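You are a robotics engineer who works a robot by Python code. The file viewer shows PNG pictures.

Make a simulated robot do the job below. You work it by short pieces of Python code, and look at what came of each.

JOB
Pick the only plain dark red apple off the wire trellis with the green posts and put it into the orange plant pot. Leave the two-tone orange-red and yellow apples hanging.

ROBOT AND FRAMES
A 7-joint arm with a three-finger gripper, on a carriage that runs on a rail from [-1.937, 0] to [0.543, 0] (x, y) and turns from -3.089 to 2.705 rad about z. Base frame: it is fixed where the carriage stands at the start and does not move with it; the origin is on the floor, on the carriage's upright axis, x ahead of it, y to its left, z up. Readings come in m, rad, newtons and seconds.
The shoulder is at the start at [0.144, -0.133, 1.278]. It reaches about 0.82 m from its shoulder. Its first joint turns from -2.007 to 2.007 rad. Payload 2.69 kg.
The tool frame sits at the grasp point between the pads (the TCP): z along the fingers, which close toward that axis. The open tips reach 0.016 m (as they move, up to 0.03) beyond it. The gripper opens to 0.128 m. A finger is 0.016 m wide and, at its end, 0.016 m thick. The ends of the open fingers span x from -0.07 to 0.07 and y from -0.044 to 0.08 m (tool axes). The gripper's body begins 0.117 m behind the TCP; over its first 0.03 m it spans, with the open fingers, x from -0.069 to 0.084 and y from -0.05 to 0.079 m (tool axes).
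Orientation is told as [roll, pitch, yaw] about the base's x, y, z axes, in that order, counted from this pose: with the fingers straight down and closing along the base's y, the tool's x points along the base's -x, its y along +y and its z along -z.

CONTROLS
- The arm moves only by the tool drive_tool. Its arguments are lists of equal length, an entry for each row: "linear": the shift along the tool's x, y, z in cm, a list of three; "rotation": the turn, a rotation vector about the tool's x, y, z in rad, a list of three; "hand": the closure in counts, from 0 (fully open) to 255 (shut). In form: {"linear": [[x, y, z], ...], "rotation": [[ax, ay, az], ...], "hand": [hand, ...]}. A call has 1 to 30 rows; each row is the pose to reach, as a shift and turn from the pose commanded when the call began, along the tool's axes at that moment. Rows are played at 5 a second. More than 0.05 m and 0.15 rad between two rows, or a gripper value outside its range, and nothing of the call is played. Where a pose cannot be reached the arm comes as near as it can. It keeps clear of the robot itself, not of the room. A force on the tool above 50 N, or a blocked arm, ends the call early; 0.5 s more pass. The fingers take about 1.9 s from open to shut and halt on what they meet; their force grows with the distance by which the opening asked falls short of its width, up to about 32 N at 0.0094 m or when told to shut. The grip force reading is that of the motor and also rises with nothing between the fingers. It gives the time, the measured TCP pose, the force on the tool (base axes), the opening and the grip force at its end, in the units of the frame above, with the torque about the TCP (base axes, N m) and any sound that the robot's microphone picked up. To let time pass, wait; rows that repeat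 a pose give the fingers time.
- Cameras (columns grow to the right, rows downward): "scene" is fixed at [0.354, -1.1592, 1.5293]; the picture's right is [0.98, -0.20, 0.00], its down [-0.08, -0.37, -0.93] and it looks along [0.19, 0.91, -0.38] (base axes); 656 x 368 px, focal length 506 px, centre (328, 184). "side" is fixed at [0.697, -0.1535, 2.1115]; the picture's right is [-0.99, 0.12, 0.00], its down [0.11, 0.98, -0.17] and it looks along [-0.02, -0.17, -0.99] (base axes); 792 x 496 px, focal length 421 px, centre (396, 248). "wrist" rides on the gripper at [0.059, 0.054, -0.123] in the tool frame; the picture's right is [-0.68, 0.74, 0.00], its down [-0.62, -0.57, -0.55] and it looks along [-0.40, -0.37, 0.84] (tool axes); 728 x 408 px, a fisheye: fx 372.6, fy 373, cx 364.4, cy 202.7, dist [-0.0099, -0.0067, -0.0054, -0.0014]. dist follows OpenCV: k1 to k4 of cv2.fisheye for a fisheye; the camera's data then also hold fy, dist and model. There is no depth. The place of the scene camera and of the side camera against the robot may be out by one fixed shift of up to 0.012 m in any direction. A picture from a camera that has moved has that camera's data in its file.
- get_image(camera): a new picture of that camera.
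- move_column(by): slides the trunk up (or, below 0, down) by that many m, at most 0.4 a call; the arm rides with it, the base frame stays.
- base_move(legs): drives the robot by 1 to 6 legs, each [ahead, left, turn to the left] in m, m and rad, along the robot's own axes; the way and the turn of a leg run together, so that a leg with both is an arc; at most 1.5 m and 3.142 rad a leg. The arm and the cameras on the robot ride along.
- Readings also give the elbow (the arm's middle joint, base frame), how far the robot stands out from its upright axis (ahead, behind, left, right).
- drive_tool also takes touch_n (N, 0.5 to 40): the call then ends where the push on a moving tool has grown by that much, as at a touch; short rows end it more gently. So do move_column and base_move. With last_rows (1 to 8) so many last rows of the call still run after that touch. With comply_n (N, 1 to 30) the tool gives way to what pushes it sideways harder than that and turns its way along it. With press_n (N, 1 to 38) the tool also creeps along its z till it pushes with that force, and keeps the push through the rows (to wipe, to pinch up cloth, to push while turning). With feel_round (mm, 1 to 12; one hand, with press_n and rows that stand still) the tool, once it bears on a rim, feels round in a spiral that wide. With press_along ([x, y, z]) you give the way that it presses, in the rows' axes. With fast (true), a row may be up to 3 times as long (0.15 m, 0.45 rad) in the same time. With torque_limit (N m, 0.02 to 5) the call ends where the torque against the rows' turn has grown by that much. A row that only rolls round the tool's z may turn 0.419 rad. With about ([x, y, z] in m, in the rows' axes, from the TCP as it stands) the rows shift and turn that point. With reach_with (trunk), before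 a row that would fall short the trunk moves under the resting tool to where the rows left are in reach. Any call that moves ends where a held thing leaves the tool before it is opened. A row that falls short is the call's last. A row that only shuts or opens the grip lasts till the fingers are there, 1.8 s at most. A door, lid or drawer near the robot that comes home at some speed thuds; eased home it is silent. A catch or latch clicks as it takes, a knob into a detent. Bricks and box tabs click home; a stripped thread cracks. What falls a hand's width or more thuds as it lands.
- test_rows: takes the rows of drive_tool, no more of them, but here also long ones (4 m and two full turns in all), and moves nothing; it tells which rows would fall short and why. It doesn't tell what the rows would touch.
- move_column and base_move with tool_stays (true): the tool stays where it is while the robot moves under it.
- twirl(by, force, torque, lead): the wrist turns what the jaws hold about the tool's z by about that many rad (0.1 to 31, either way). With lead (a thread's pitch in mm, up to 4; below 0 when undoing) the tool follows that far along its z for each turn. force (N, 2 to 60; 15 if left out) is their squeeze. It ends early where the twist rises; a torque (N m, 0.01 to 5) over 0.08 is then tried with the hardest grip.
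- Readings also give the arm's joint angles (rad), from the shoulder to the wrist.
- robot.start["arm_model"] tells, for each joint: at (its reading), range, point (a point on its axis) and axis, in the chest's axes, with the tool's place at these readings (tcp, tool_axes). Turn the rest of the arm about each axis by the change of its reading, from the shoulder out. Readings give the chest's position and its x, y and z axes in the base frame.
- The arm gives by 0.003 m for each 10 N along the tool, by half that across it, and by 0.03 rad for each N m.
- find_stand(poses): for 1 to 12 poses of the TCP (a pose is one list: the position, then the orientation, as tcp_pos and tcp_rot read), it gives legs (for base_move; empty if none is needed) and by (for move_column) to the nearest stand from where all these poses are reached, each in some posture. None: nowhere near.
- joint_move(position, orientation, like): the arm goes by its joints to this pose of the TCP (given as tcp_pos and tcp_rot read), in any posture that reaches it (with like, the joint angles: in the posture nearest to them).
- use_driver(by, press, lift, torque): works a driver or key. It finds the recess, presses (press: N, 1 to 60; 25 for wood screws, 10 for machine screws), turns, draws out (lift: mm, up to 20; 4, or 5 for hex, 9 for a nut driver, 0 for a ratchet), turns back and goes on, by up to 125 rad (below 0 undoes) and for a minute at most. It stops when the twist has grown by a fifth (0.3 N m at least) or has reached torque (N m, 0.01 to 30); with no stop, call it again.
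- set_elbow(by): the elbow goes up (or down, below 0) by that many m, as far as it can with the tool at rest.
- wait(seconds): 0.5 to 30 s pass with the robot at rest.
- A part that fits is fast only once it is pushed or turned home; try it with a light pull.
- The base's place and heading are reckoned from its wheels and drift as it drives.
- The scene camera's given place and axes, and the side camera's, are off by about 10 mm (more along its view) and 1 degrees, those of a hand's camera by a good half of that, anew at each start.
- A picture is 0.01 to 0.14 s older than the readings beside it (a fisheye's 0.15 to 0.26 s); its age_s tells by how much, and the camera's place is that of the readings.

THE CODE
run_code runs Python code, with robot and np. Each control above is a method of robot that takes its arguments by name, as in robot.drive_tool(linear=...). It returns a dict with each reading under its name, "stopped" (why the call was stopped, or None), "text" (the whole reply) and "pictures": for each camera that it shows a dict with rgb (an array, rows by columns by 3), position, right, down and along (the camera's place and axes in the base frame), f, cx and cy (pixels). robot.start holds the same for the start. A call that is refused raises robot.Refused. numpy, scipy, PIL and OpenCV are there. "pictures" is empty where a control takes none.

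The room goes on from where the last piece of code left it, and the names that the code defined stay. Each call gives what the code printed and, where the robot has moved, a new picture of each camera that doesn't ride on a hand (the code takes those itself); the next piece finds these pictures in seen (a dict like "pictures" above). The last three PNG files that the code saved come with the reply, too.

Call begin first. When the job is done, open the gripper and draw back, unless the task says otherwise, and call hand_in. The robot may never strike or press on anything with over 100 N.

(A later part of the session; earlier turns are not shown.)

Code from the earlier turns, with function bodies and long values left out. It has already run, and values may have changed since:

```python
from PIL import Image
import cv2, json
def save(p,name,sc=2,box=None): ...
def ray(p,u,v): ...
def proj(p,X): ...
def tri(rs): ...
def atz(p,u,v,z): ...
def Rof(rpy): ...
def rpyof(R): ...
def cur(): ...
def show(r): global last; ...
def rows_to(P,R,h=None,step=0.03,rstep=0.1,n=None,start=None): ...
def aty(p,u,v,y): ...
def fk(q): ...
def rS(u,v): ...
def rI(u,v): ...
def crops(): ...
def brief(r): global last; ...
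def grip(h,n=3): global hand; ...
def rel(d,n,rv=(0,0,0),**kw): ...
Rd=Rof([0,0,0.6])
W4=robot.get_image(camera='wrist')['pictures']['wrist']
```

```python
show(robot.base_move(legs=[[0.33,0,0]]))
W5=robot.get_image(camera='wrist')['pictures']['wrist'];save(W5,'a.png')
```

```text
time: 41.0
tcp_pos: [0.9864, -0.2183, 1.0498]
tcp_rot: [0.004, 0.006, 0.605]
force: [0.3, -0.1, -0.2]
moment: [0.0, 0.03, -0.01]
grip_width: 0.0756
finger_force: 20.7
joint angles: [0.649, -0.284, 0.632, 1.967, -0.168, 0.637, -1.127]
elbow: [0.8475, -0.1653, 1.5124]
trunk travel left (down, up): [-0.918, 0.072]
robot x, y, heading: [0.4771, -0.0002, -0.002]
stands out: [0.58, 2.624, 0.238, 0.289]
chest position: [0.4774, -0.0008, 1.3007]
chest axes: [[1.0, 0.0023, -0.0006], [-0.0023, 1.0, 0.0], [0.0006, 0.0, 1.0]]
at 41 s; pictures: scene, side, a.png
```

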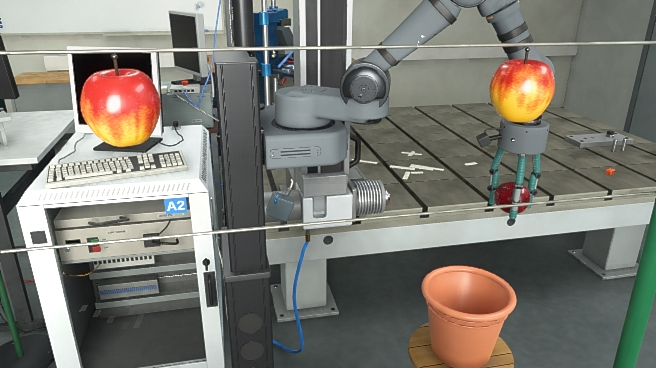

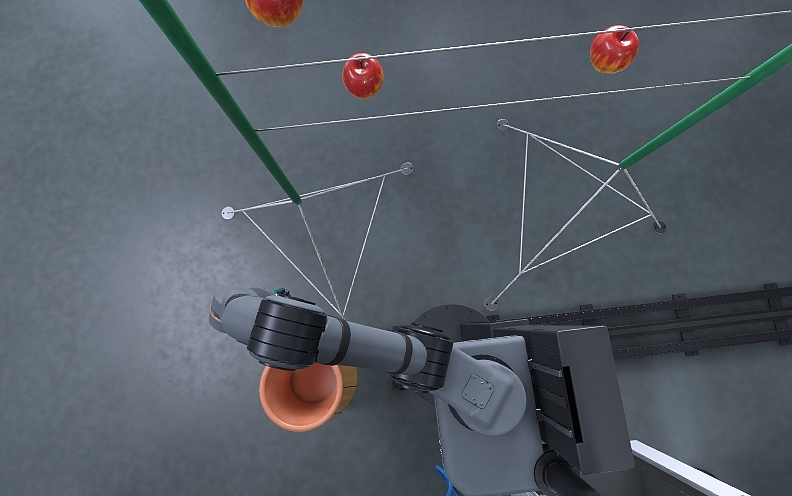

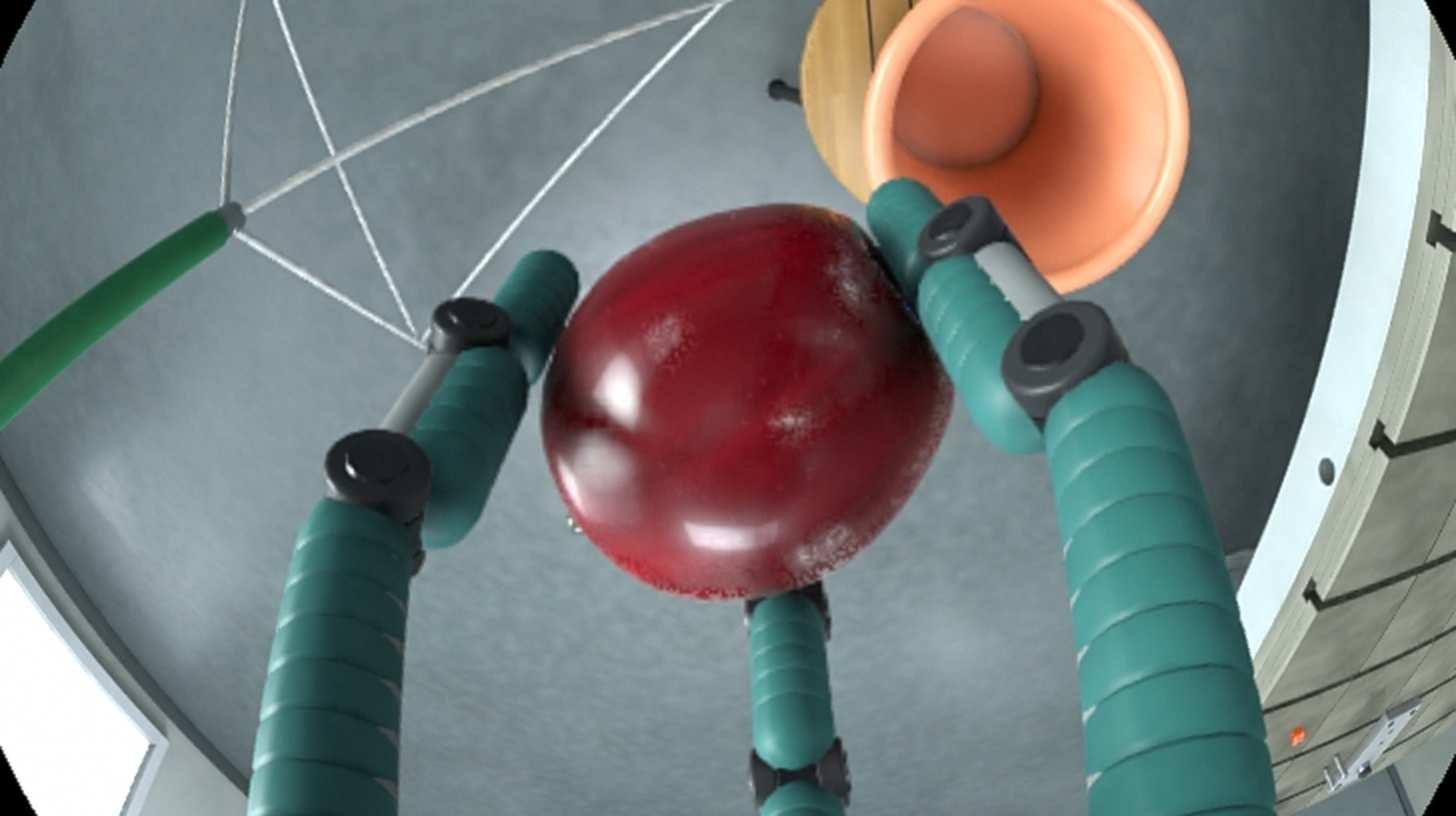

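```python
show(robot.move_column(by=-0.28))
W6=robot.get_image(camera='wrist')['pictures']['wrist'];save(W6,'a.png')
r=rel([-0.04,0.10,0.0],10)
W7=robot.get_image(camera='wrist')['pictures']['wrist'];save(W7,'b.png')
```

```text
time: 44.9
tcp_pos: [0.9874, -0.2196, 0.7707]
tcp_rot: [0.003, 0.006, 0.605]
force: [0.1, 0.3, 0.1]
moment: [-0.05, 0.01, 0.01]
grip_width: 0.0756
finger_force: 21.0
joint angles: [0.642, -0.274, 0.634, 1.97, -0.166, 0.63, -1.129]
elbow: [0.8485, -0.1643, 1.2345]
trunk travel left (down, up): [-0.638, 0.352]
robot x, y, heading: [0.4773, -0.0002, -0.002]
stands out: [0.579, 2.624, 0.238, 0.289]
chest position: [0.4769, -0.0002, 1.0215]
chest axes: [[1.0, 0.0023, 0.0], [-0.0023, 1.0, 0.0001], [0.0, -0.0001, 1.0]]
47.4 pos [0.9449, -0.1179, 0.7702] rot [0.003, 0.006, 0.605] F [-0.6, -0.4, 0.1] M [-0.01, 0.01, 0.01] w 0.0756 ff 20.3 stop None []
at 47 s; pictures: scene, side, a.png, b.png
```

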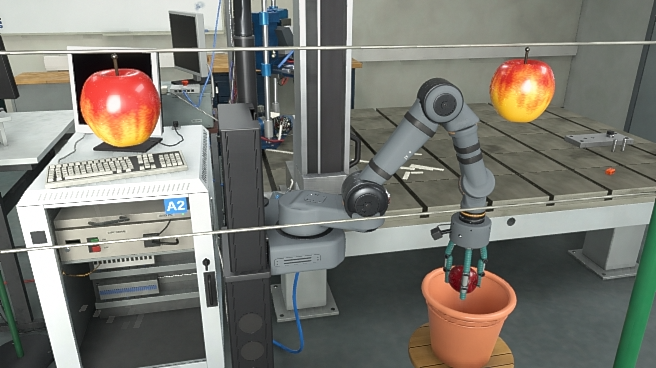

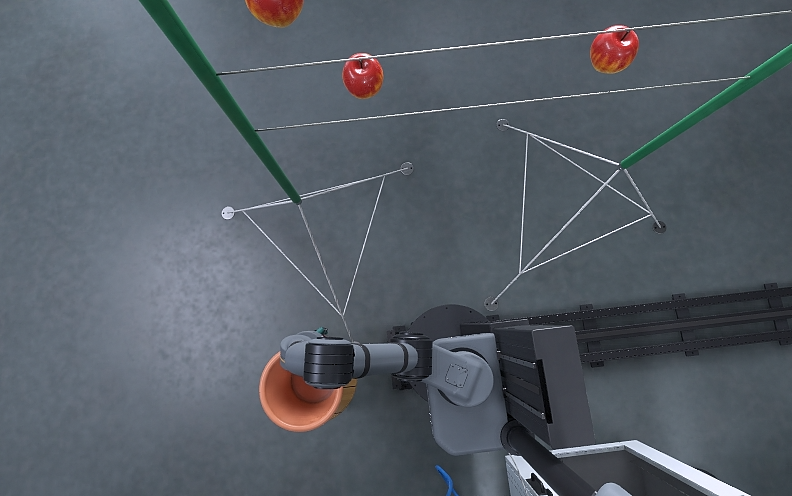

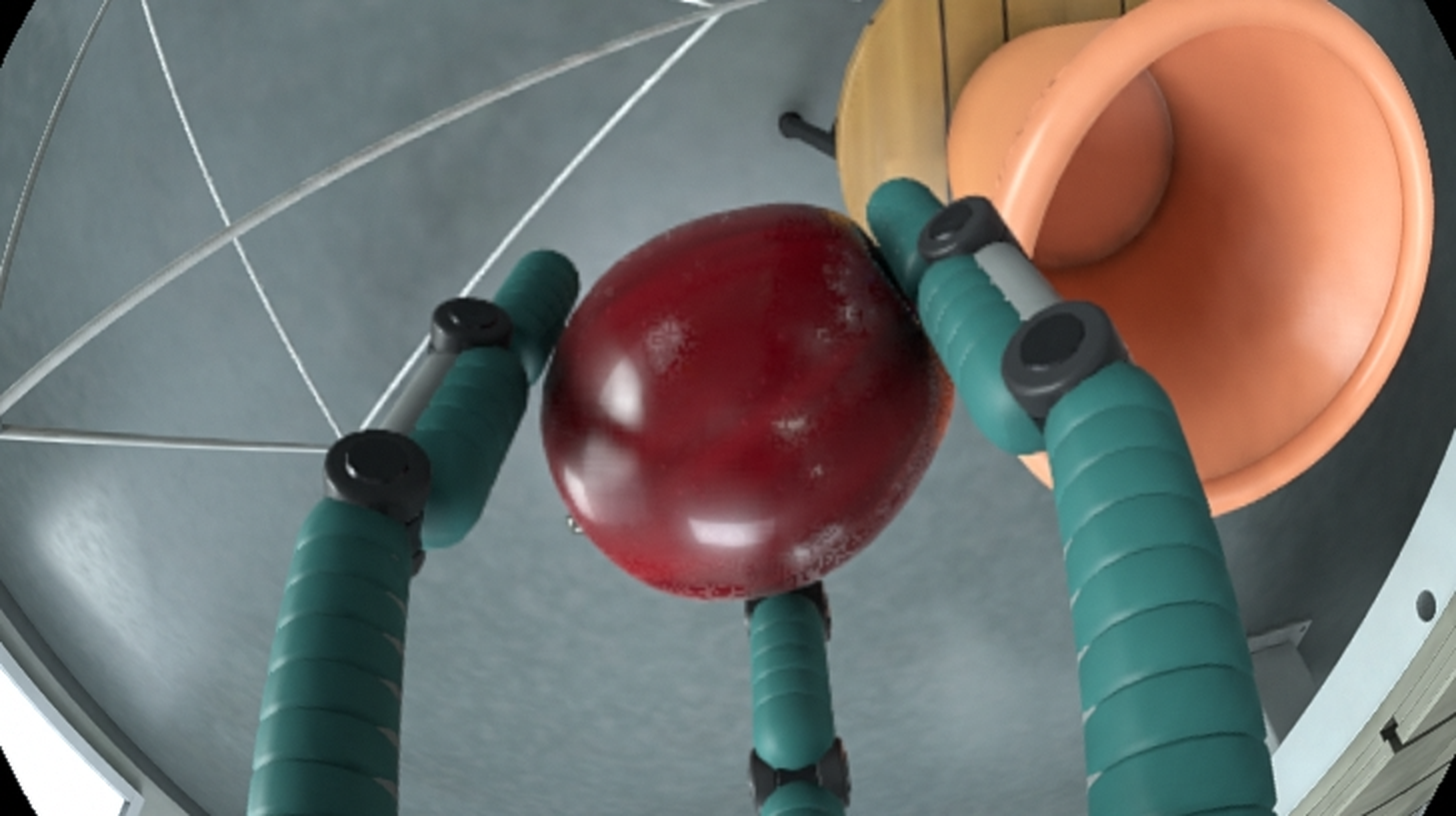

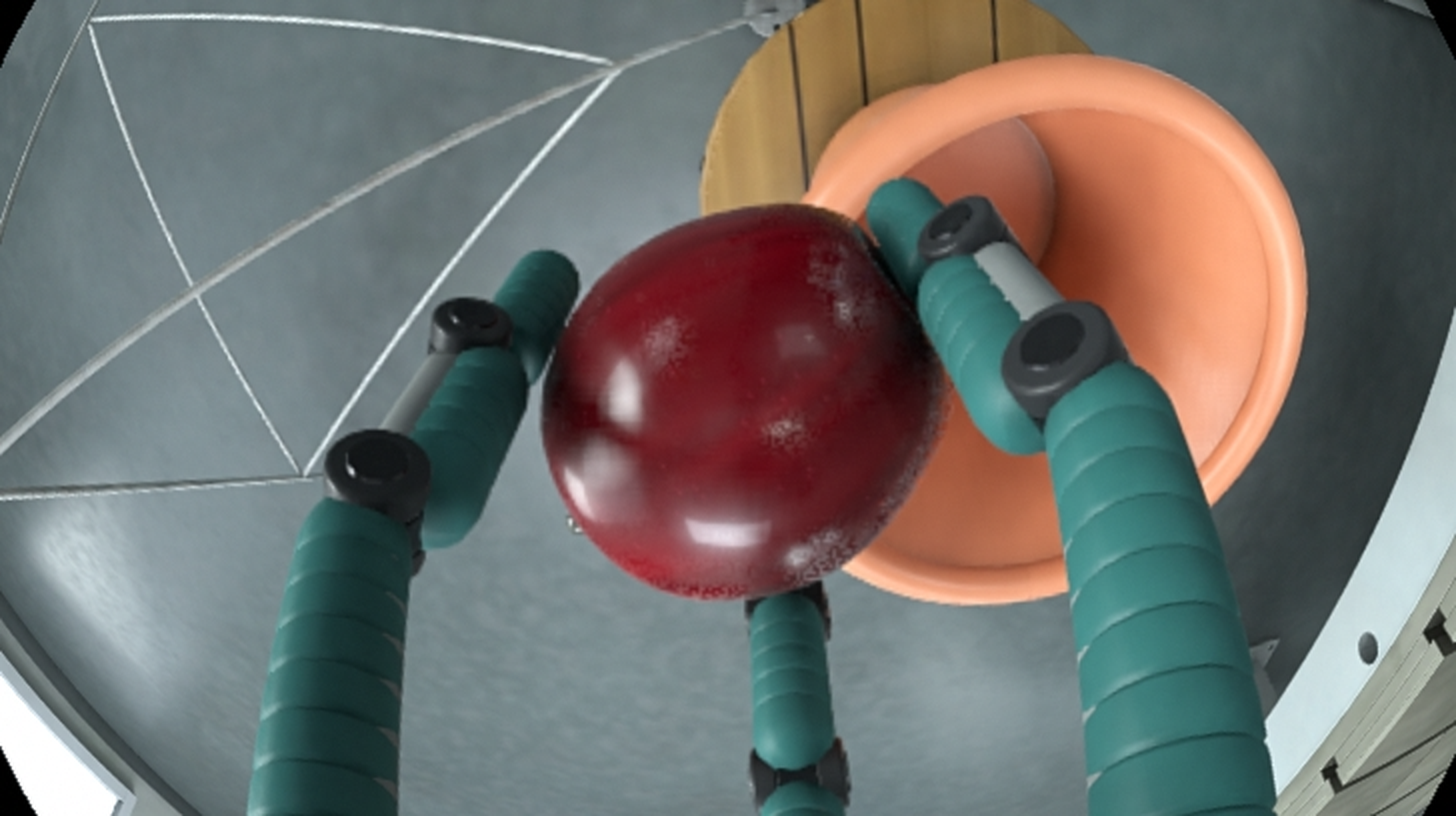

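```python
from scipy.optimize import least_squares
outer=[(W4,[(900,538),(940,566),(985,574),(1030,569),(1060,557)]),
(W5,[(864,130),(875,70),(910,12),(1135,2),(1172,55),(1189,125),(1175,200),(1130,262),(1070,292)]),
(W6,[(1000,185),(1030,115),(1080,50),(1145,3),(1330,3),(1395,75),(1433,200),(1415,320),(1360,425),(1290,484),(1220,514)]),
(W7,[(820,185),(880,122),(960,76),(1080,55),(1180,80),(1260,155),(1306,280),(1285,395),(1220,497),(1050,597),(980,604),(900,595),(850,574)])]
inner=[(W6,[(1035,250),(1070,155),(1140,72),(1250,27),(1340,62),(1395,160),(1398,260),(1350,385),(1280,450),(1210,478)]),
(W7,[(905,172),(980,126),(1090,108),(1180,137),(1245,205),(1270,300),(1245,400),(1200,467),(1050,560),(980,567),(900,560)])]
bot=[(W5,[(965,7),(1015,30),(1039,90),(1020,143),(965,168),(920,160),(896,138)]),(W6,[(1150,72),(1173,140),(1160,200),(1110,255),(1060,268)]),(W7,[(1022,119),(1045,150),(1055,200),(1045,255)])]
def fit(data,x0):
    def f(x):
        o=[]
        for p,pts in data:
            for u,v in pts:
                X=atz(p,u/2,v/2,x[2]);o.append(np.hypot(*(X[:2]-x[:2]))-x[3])
        return o
    r=least_squares(f,x0);return r.x,np.std(r.fun)
print('outer',fit(outer,[1.05,0.03,0.61,0.14]));print('inner',fit(inner,[1.05,0.03,0.61,0.12]));print('bottom',fit(bot,[1.05,0.03,0.37,0.08]))
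print(tri([ray(W5,965/2,88/2),rI(313.7,379.3)]))
```

```text
outer (array([1.0423, 0.0136, 0.6375, 0.1404]), np.float64(0.0020602124563828933))
inner (array([1.0438, 0.0169, 0.627 , 0.1198]), np.float64(0.0017632360903405584))
bottom (array([1.0438, 0.0195, 0.4011, 0.0902]), np.float64(0.0008749589011785194))
(array([1.0454, 0.0182, 0.4216]), [0.0062, 0.0062], [0.797, 1.734])
at 47 s; pictures: none, as the robot has not moved
```

```python
Rd=Rof([0,0,0.605])
show(robot.drive_tool(**rows_to([1.057,0.012,0.74],Rd,step=0.012)))
W8=robot.get_image(camera='wrist')['pictures']['wrist']
def overlay(p,name):
    im=cv2.resize(p['rgb'],None,fx=2,fy=2,interpolation=cv2.INTER_CUBIC).copy()
    for (x,y,z,r_) in [(1.0423,0.0136,0.6375,0.1404),(1.0438,0.0169,0.627,0.1198),(1.0438,0.0195,0.401,0.09)]:
        for a in np.linspace(0,6.283,60):
            u=proj(p,[x+r_*np.cos(a),y+r_*np.sin(a),z])*2
            if np.all(np.abs(u)<5000): cv2.circle(im,(int(u[0]),int(u[1])),3,(0,0,255),-1)
    Image.fromarray(im).save(name)
overlay(W8,'a.png')
```

```text
time: 50.8
tcp_pos: [1.0585, 0.0114, 0.741]
tcp_rot: [-0.002, 0.002, 0.601]
force: [-0.8, 0.4, -0.2]
moment: [0.0, -0.04, 0.0]
grip_width: 0.0756
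finger_force: 21.0
joint angles: [0.227, -0.353, 0.766, 1.854, -0.161, 0.606, -0.625]
elbow: [0.9135, -0.006, 1.2046]
joints allow a turn about the tool's z of: [3.84, -2.443]
trunk travel left (down, up): [-0.638, 0.352]
robot x, y, heading: [0.4774, -0.0002, -0.002]
stands out: [0.651, 2.624, 0.238, 0.219]
chest position: [0.4768, -0.0002, 1.0214]
chest axes: [[1.0, 0.0023, 0.0001], [-0.0023, 1.0, 0.0001], [-0.0001, -0.0001, 1.0]]
at 51 s; pictures: scene, side, a.png
```

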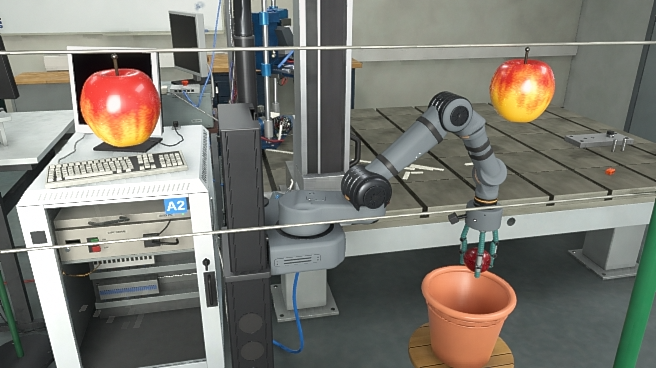

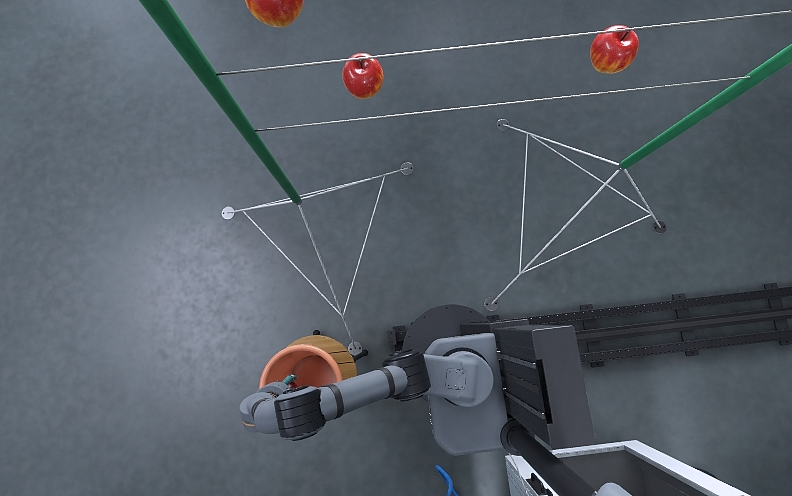

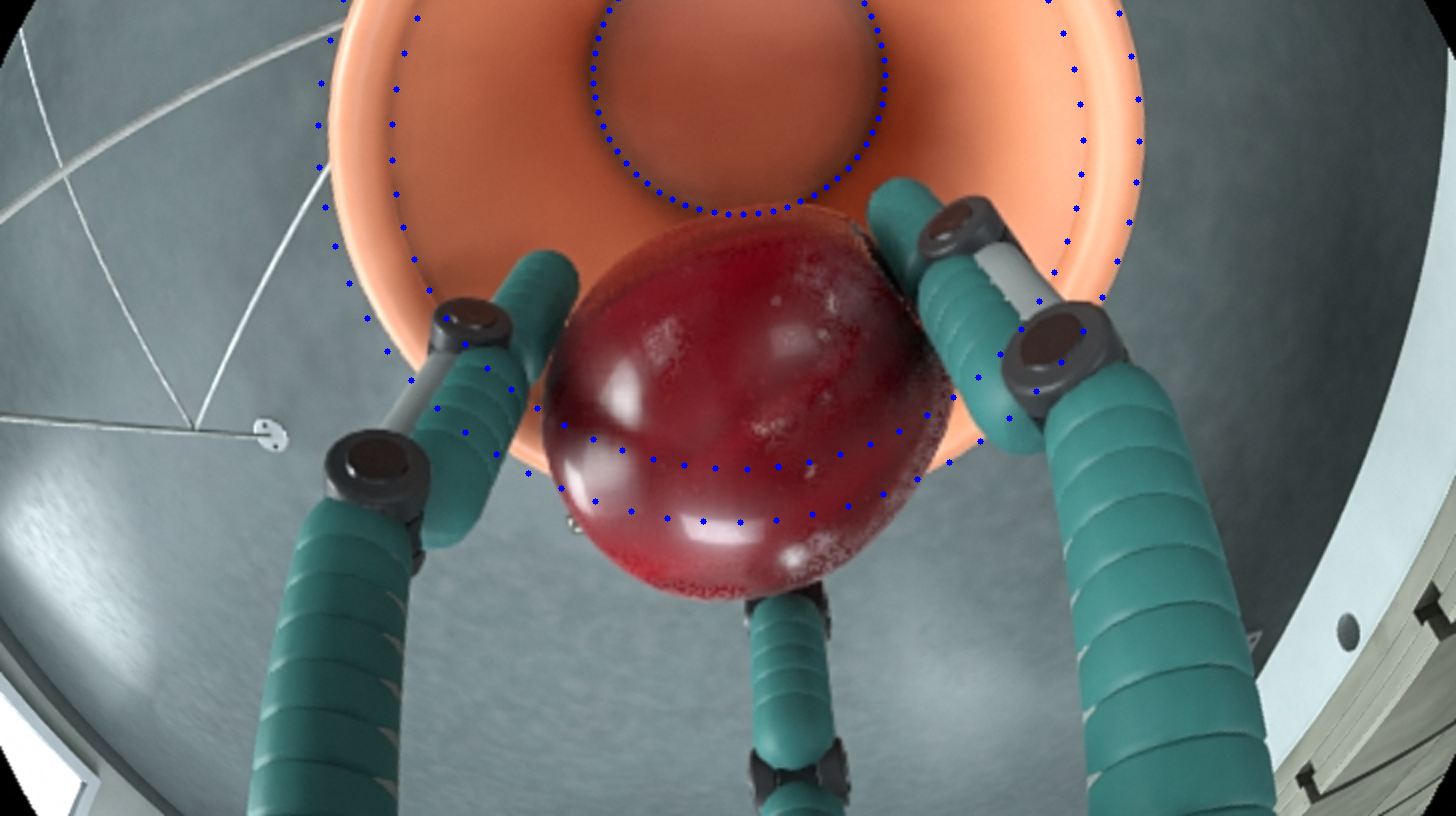

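```python
r=rel([-0.003,0.004,0],2)
show(robot.move_column(by=-0.21,touch_n=4))
W9=robot.get_image(camera='wrist')['pictures']['wrist'];overlay(W9,'a.png')
def crops2():
    a=robot.get_image(camera='scene')['pictures']['scene'];b=robot.get_image(camera='side')['pictures']['side']
    A=Image.fromarray(a['rgb']).crop((390,210,540,360)).resize((750,750),Image.LANCZOS)
    B=Image.fromarray(b['rgb']).crop((230,310,380,460)).resize((750,750),Image.LANCZOS)
    C=Image.new('RGB',(1500,750));C.paste(A,(0,0));C.paste(B,(750,0));C.save('b.png')
crops2()
```

```text
51.5 pos [1.0547, 0.0148, 0.7403] rot [-0.002, 0.003, 0.605] F [0.2, -0.5, 0.2] M [0.01, -0.01, 0.0] w 0.0756 ff 21.3 stop None []
time: 65.1
tcp_pos: [1.0551, 0.0149, 0.5301]
tcp_rot: [-0.002, 0.003, 0.605]
force: [-0.4, 0.5, 0.2]
moment: [0.05, 0.01, 0.0]
grip_width: 0.0756
finger_force: 21.0
joint angles: [0.25, -0.394, 0.764, 1.857, -0.159, 0.604, -0.606]
elbow: [0.9114, -0.0059, 0.9939]
trunk travel left (down, up): [-0.428, 0.562]
robot x, y, heading: [0.4774, -0.0002, -0.002]
stands out: [0.648, 2.624, 0.238, 0.218]
chest position: [0.4769, 0.0003, 0.8112]
chest axes: [[1.0, 0.0023, 0.0], [-0.0023, 1.0, 0.0], [0.0, 0.0, 1.0]]
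at 65 s; pictures: scene, side, a.png, b.png
```

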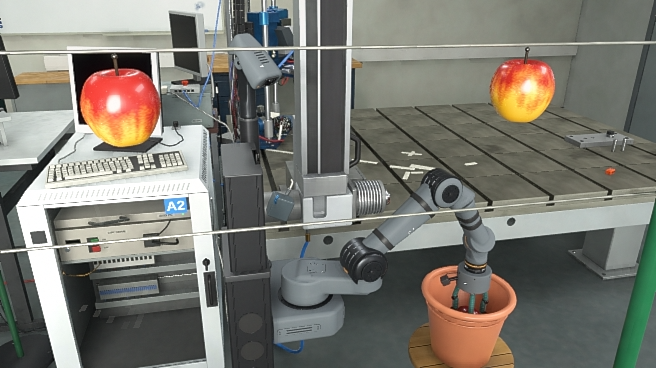

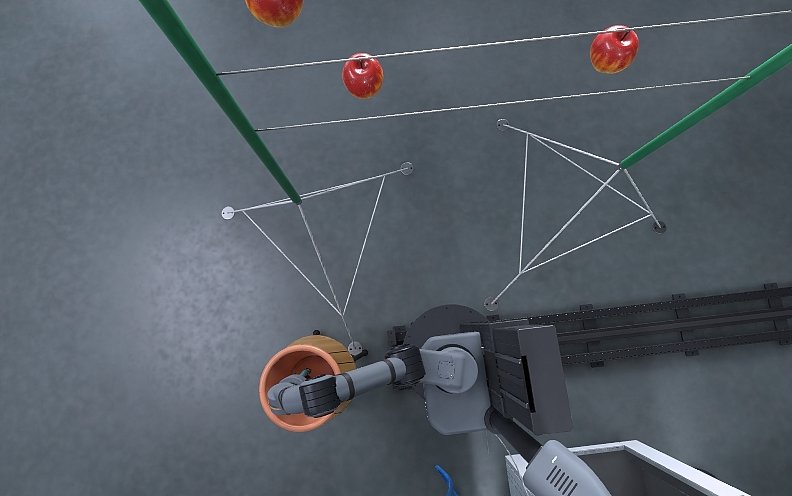

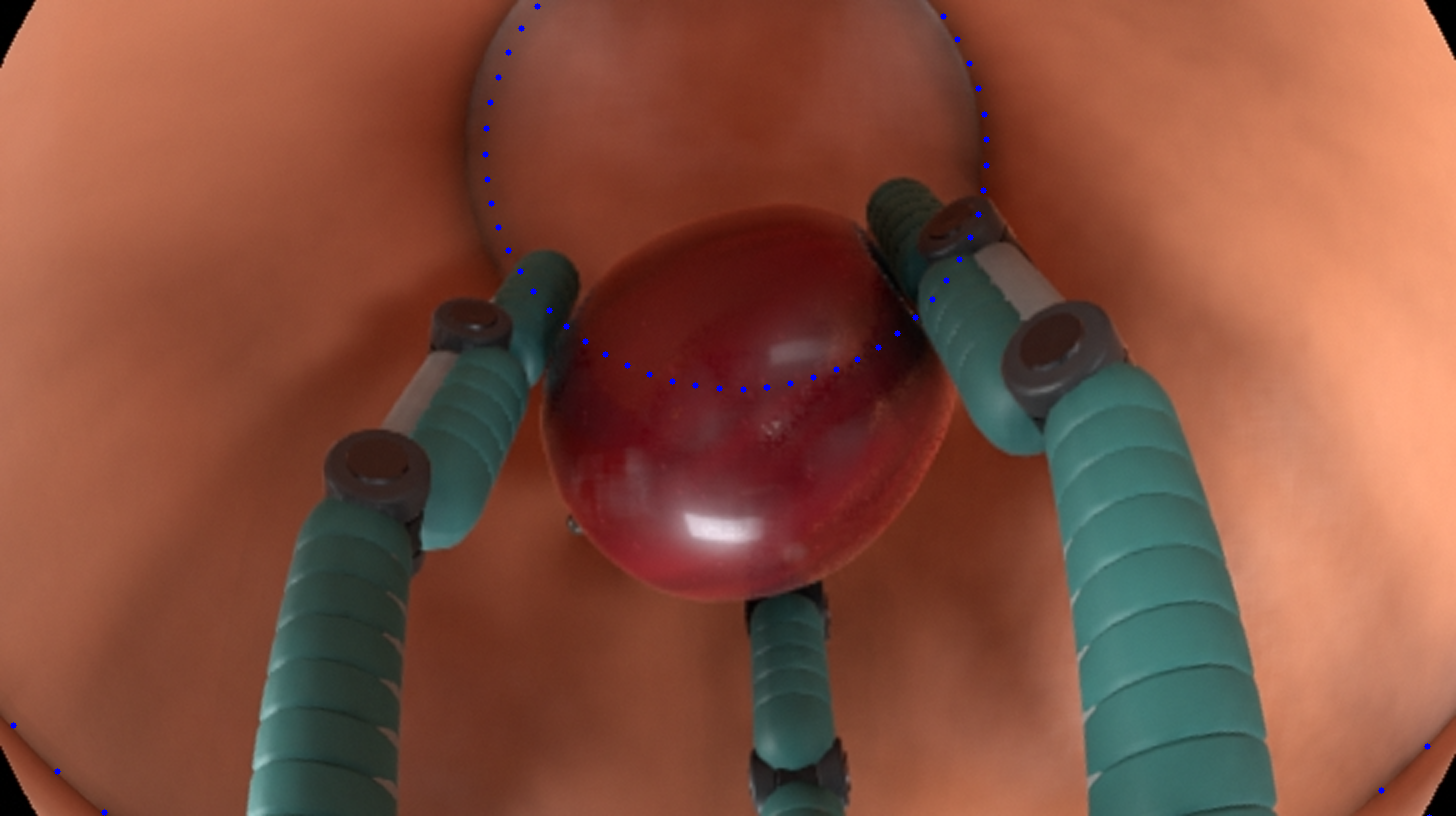

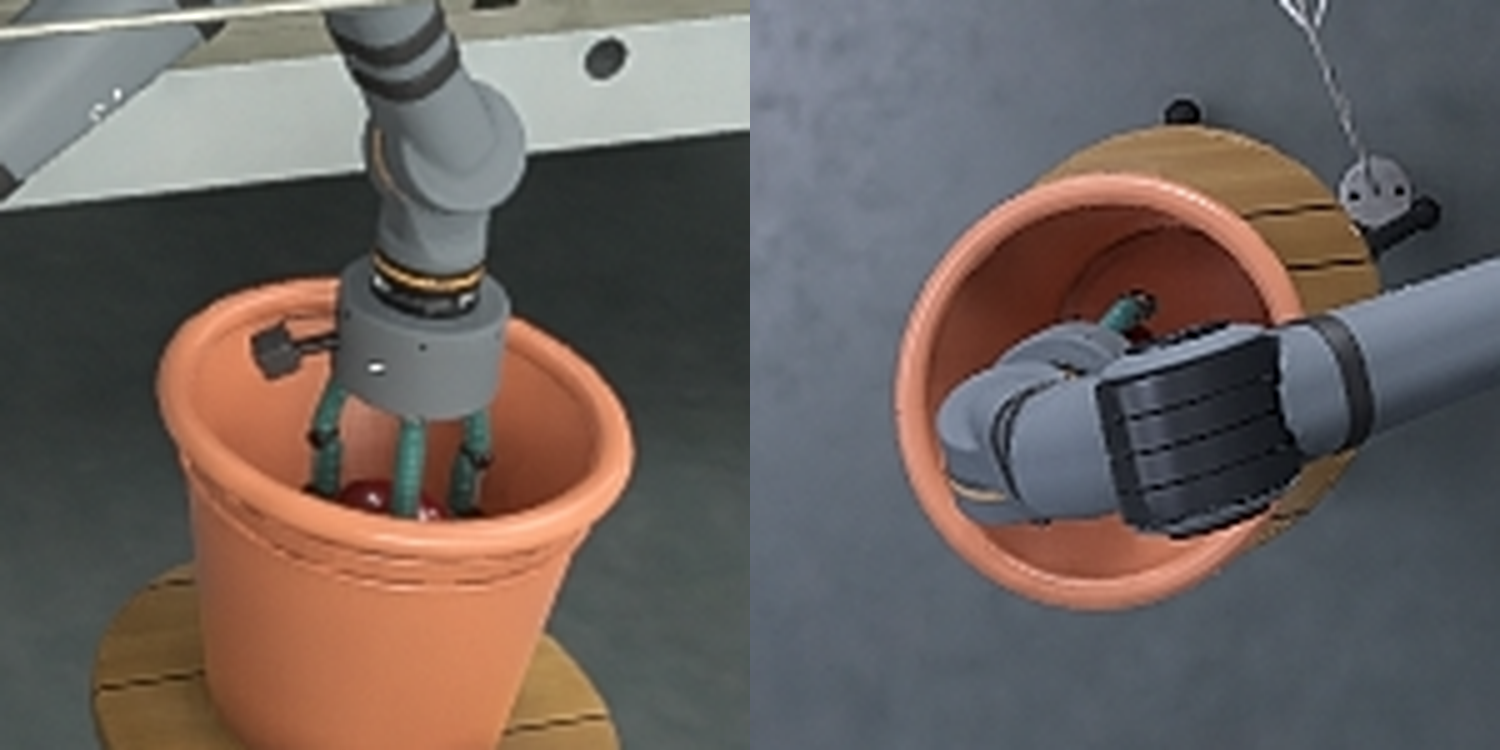

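```python
r=rel([0,0,-0.055],14,touch_n=3)
if not r['stopped']:
    r=rel([0,0,-0.045],30,touch_n=2.5)
print(r['text'])
brief(robot.wait(seconds=1))
W9=robot.get_image(camera='wrist')['pictures']['wrist'];overlay(W9,'a.png');crops2()
```

```text
68.3 pos [1.0553, 0.0159, 0.4747] rot [-0.001, 0.002, 0.603] F [-0.5, -0.3, 0.4] M [0.03, 0.03, 0.0] w 0.0756 ff 20.5 stop None []
72.9 pos [1.0563, 0.0152, 0.4468] rot [-0.002, 0.002, 0.605] F [0.2, 1.1, -0.4] M [-0.01, -0.02, 0.01] w 0.0756 ff 21.2 stop stopped in row 20: the force on the tool changed by as much as was asked; the commanded pose now lies on the row's line, as far along as the tool got []
time: 72.9
tcp_pos: [1.0563, 0.0152, 0.4468]
tcp_rot: [-0.002, 0.002, 0.605]
force: [0.2, 1.1, -0.4]
moment: [-0.01, -0.02, 0.01]
grip_width: 0.0756
finger_force: 21.2
joint angles: [0.244, -0.389, 1.004, 1.808, -0.103, 0.384, -0.546]
elbow: [0.9502, -0.0008, 0.9398]
joints allow a turn about the tool's z of: [3.84, -2.443]
trunk travel left (down, up): [-0.429, 0.561]
robot x, y, heading: [0.4774, -0.0002, -0.002]
stands out: [0.648, 2.624, 0.238, 0.218]
chest position: [0.4768, 0.0003, 0.8112]
chest axes: [[1.0, 0.0023, 0.0], [-0.0023, 1.0, 0.0], [0.0, 0.0, 1.0]]
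stopped in row 20: the force on the tool changed by as much as was asked; the commanded pose now lies on the row's line, as far along as the tool got
73.9 pos [1.0562, 0.0151, 0.4468] rot [-0.002, 0.002, 0.605] F [0.5, -0.1, 0.7] M [-0.04, 0.0, 0.04] w 0.0756 ff 21.0 stop None []
at 74 s; pictures: scene, side, a.png, b.png
```

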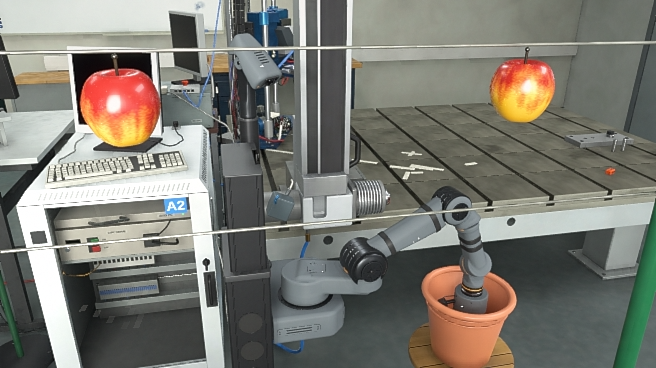

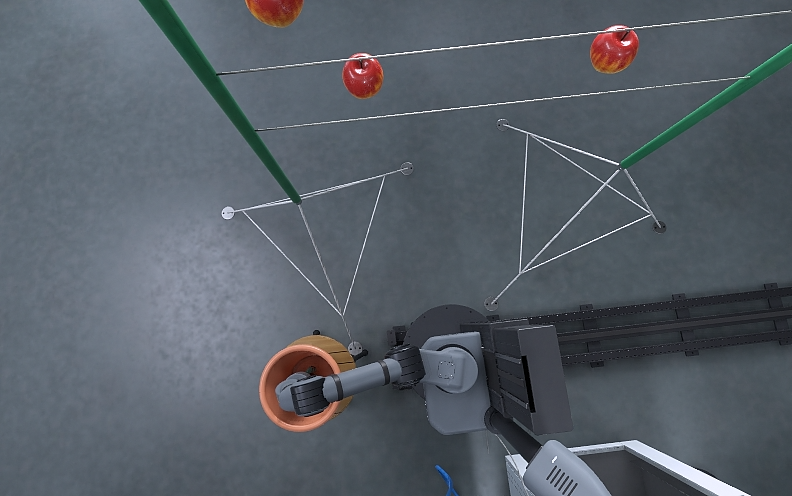

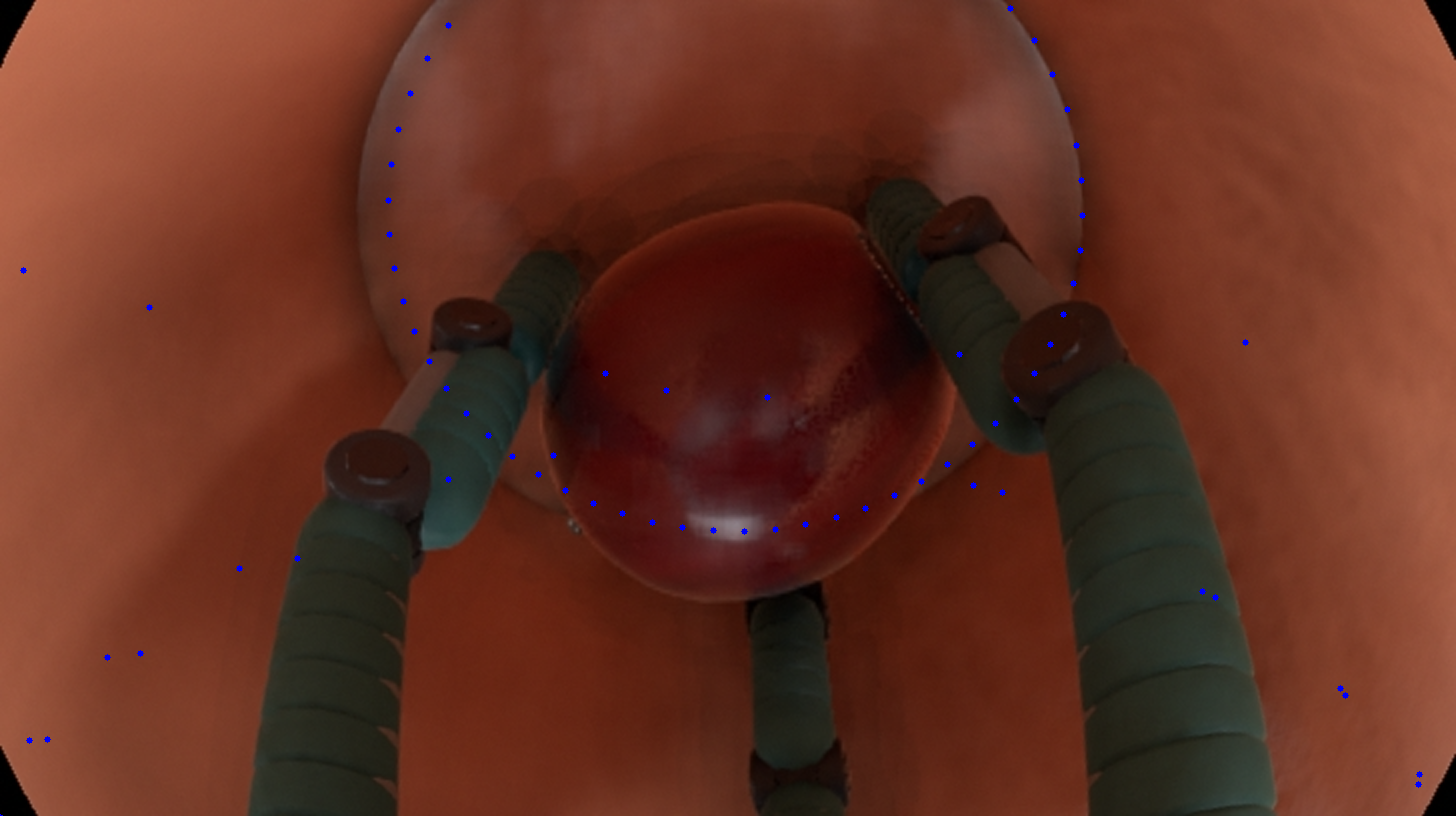

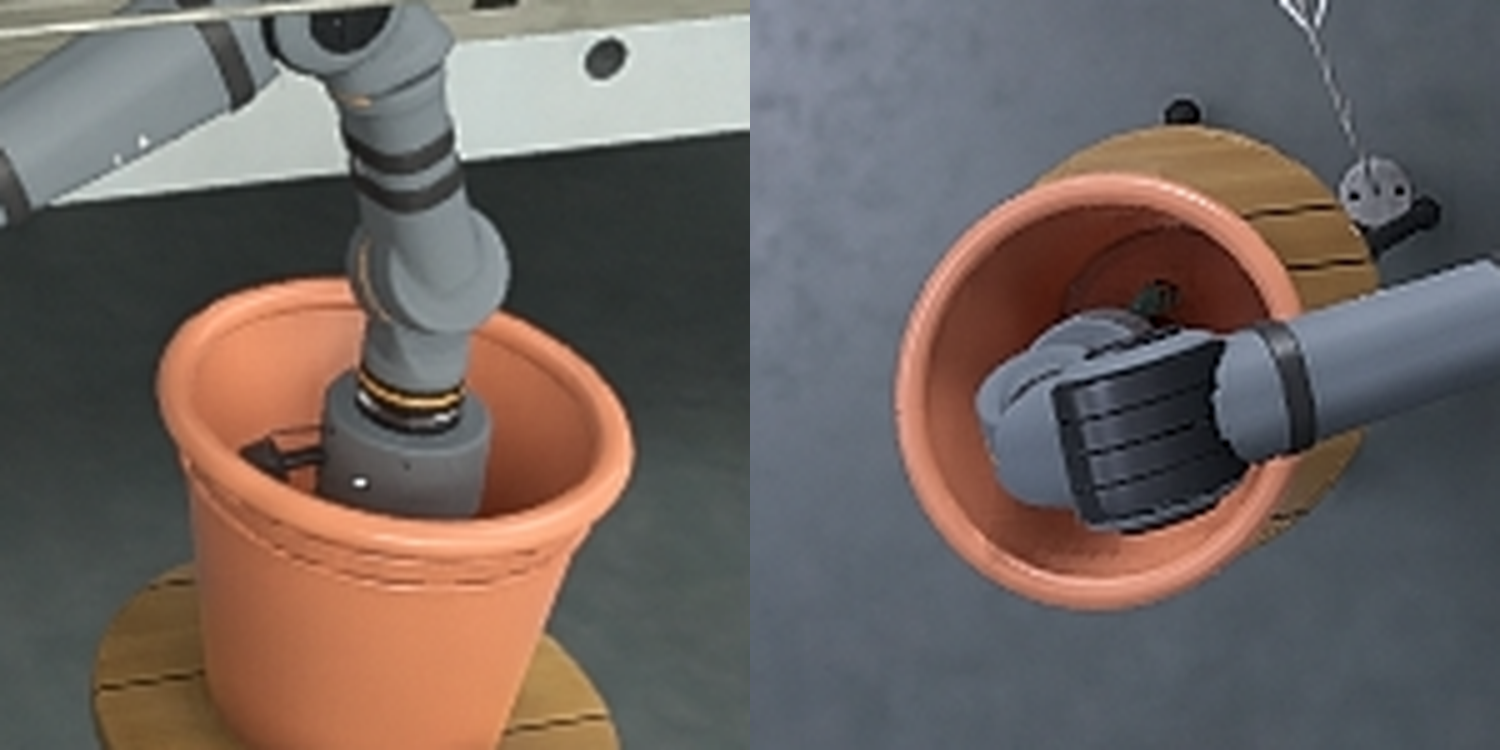

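```python
r=rel([0,0,-0.004],8,touch_n=3)
brief(robot.wait(seconds=1))
```

```text
75.3 pos [1.0561, 0.0151, 0.4468] rot [-0.002, 0.002, 0.605] F [-0.2, 0.4, -0.3] M [0.0, 0.02, -0.05] w 0.0756 ff 20.5 stop stopped in row 5: the force on the tool changed by as much as was asked; the commanded pose now lies on the row's line, as far along as the tool got []
76.3 pos [1.0561, 0.0151, 0.4468] rot [-0.002, 0.002, 0.605] F [-0.1, 0.0, -0.2] M [0.0, 0.01, 0.0] w 0.0756 ff 21.0 stop None []
at 76 s; pictures: scene, side
```

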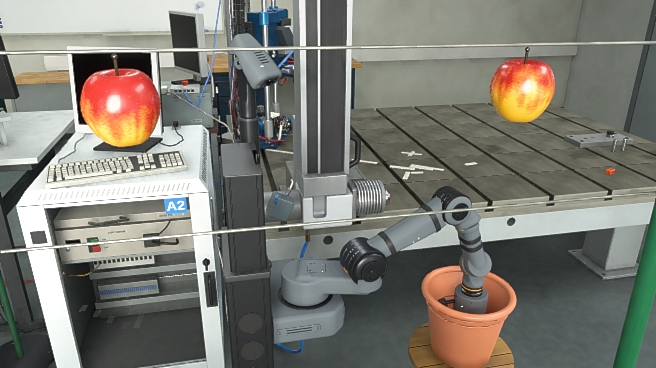

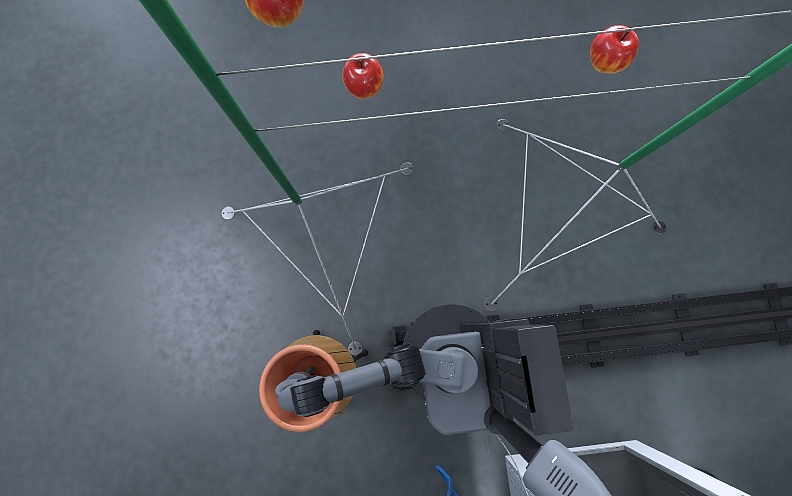

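```python
for h in [100,88,72]:
    r=grip(h,4)
    if np.linalg.norm(r['force'])>3: break
brief(robot.wait(seconds=1.5))
W9=robot.get_image(camera='wrist')['pictures']['wrist'];save(W9,'a.png');crops2()
```

```text
77.3 pos [1.0561, 0.0151, 0.4467] rot [-0.002, 0.002, 0.605] F [-0.3, 0.1, 1.1] M [0.03, -0.01, 0.0] w 0.078 ff 0.0 stop None []
78.5 pos [1.0561, 0.0151, 0.4467] rot [-0.002, 0.002, 0.605] F [-0.9, -0.1, -0.5] M [-0.01, -0.02, 0.03] w 0.0841 ff 0.1 stop None []
79.8 pos [1.0561, 0.0151, 0.4467] rot [-0.002, 0.002, 0.605] F [-1.0, -0.1, -0.6] M [0.01, 0.0, -0.04] w 0.092 ff 0.1 stop None []
81.2 pos [1.0561, 0.0151, 0.4467] rot [-0.002, 0.002, 0.605] F [0.2, 0.2, 0.9] M [0.01, -0.02, -0.03] w 0.092 ff 0.0 stop None []
at 81 s; pictures: scene, side, a.png, b.png
```

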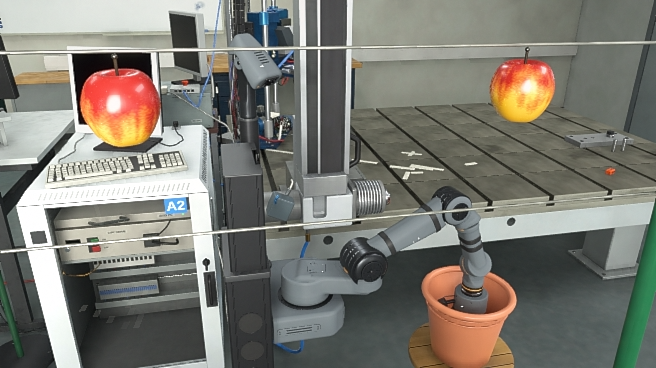

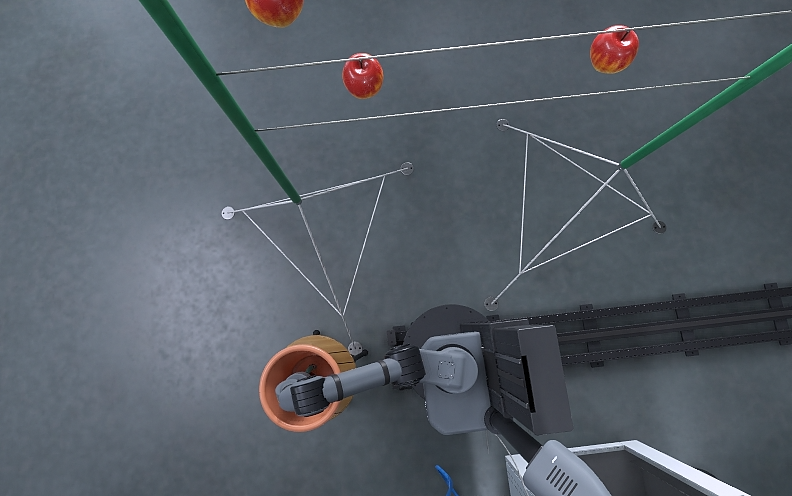

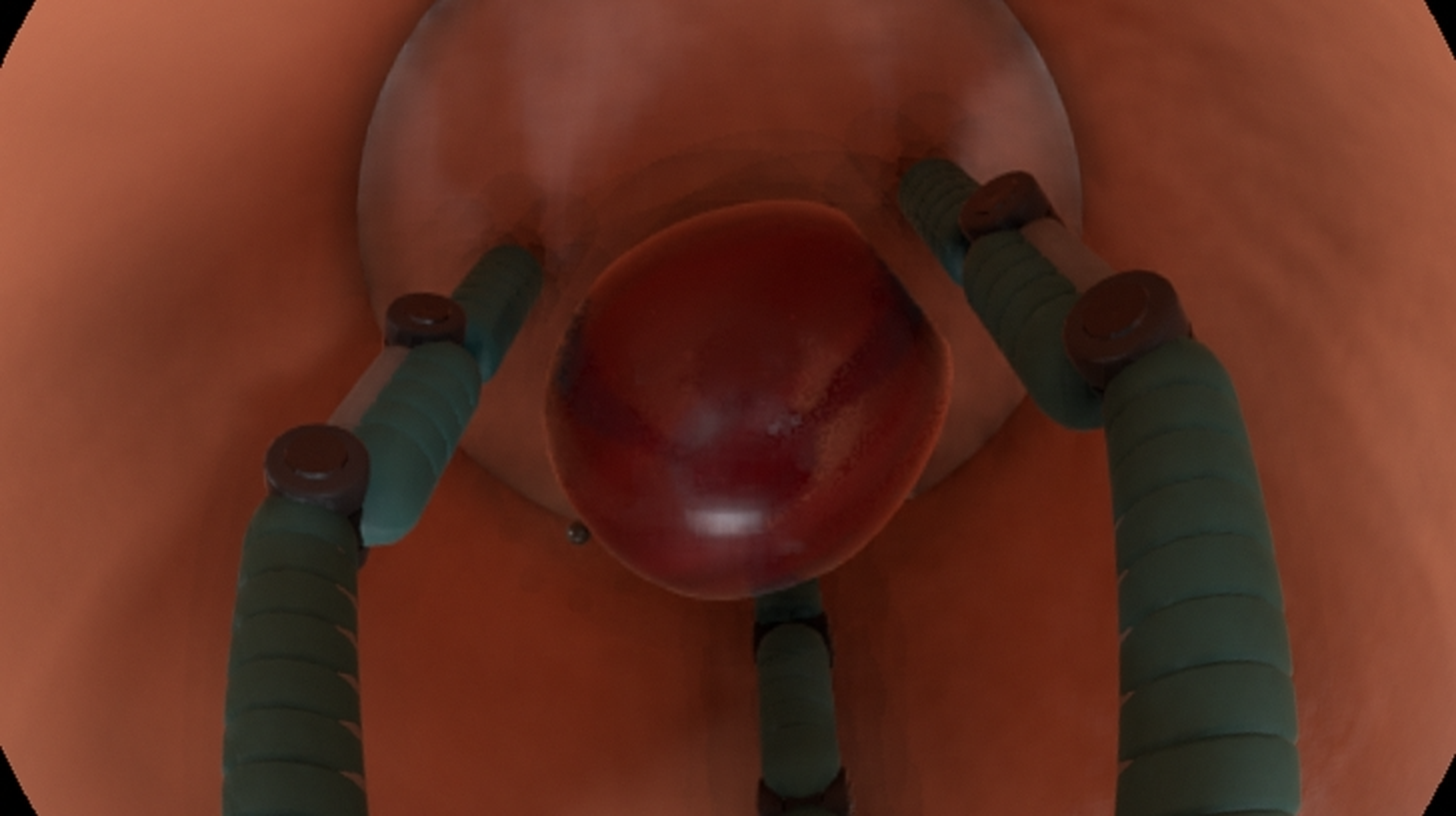

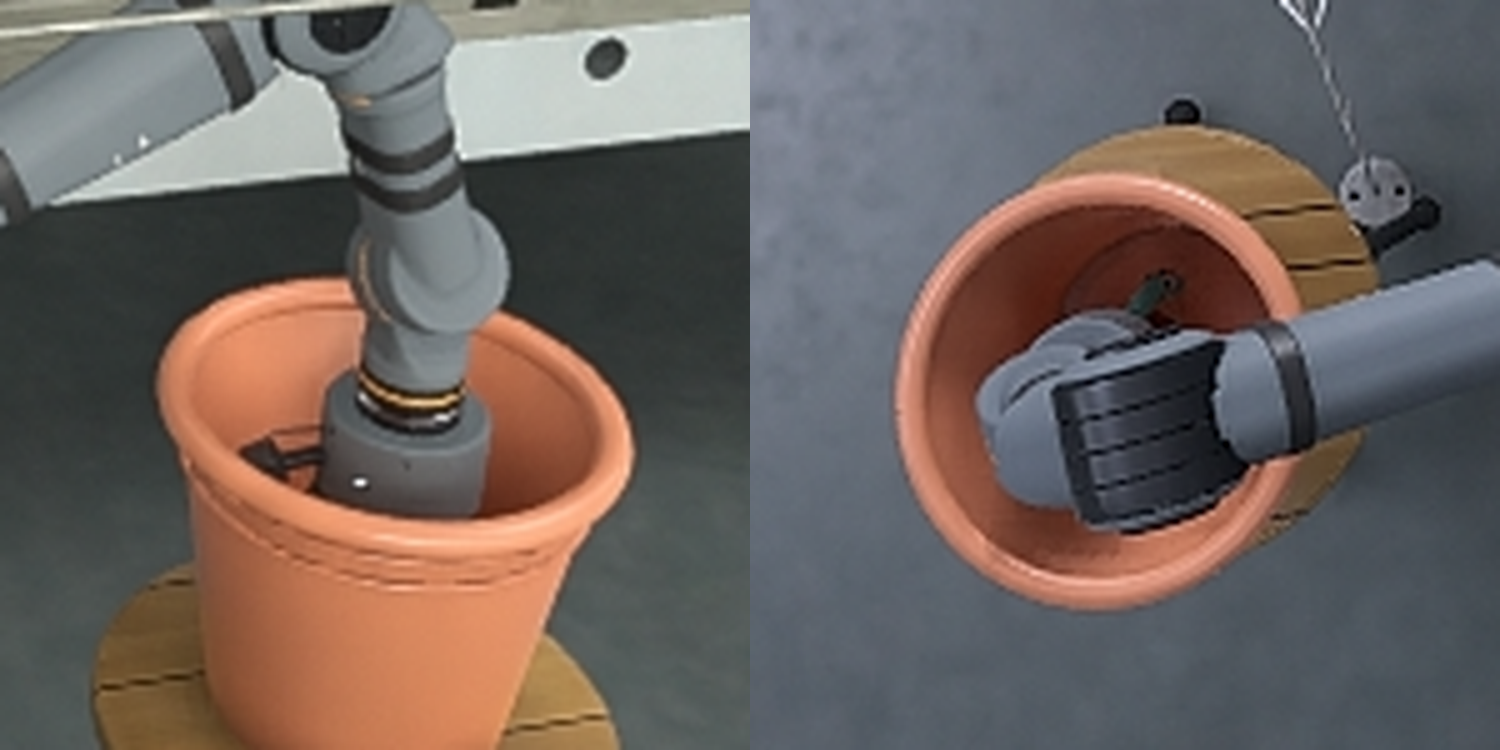

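```python
r=rel([0,0,0.085],18,touch_n=4)
if not r['stopped']:
    show(robot.move_column(by=0.25,touch_n=5))
W9=robot.get_image(camera='wrist')['pictures']['wrist'];save(W9,'a.png')
```

```text
85.2 pos [1.0547, 0.0156, 0.5323] rot [-0.002, 0.002, 0.605] F [0.0, 0.1, -0.1] M [0.03, 0.03, 0.0] w 0.092 ff 0.1 stop None []
time: 101.3
tcp_pos: [1.056, 0.0144, 0.7815]
tcp_rot: [-0.002, 0.002, 0.605]
force: [0.2, 0.1, 0.3]
moment: [0.02, 0.03, 0.01]
grip_width: 0.092
finger_force: 0.1
joint angles: [0.265, -0.415, 0.759, 1.854, -0.162, 0.614, -0.604]
elbow: [0.9087, -0.0083, 1.2472]
trunk travel left (down, up): [-0.679, 0.311]
robot x, y, heading: [0.4774, -0.0002, -0.002]
stands out: [0.65, 2.624, 0.238, 0.218]
chest position: [0.477, 0.0002, 1.0613]
chest axes: [[1.0, 0.0023, 0.0], [-0.0023, 1.0, 0.0], [0.0, 0.0, 1.0]]
at 101 s; pictures: scene, side, a.png
```

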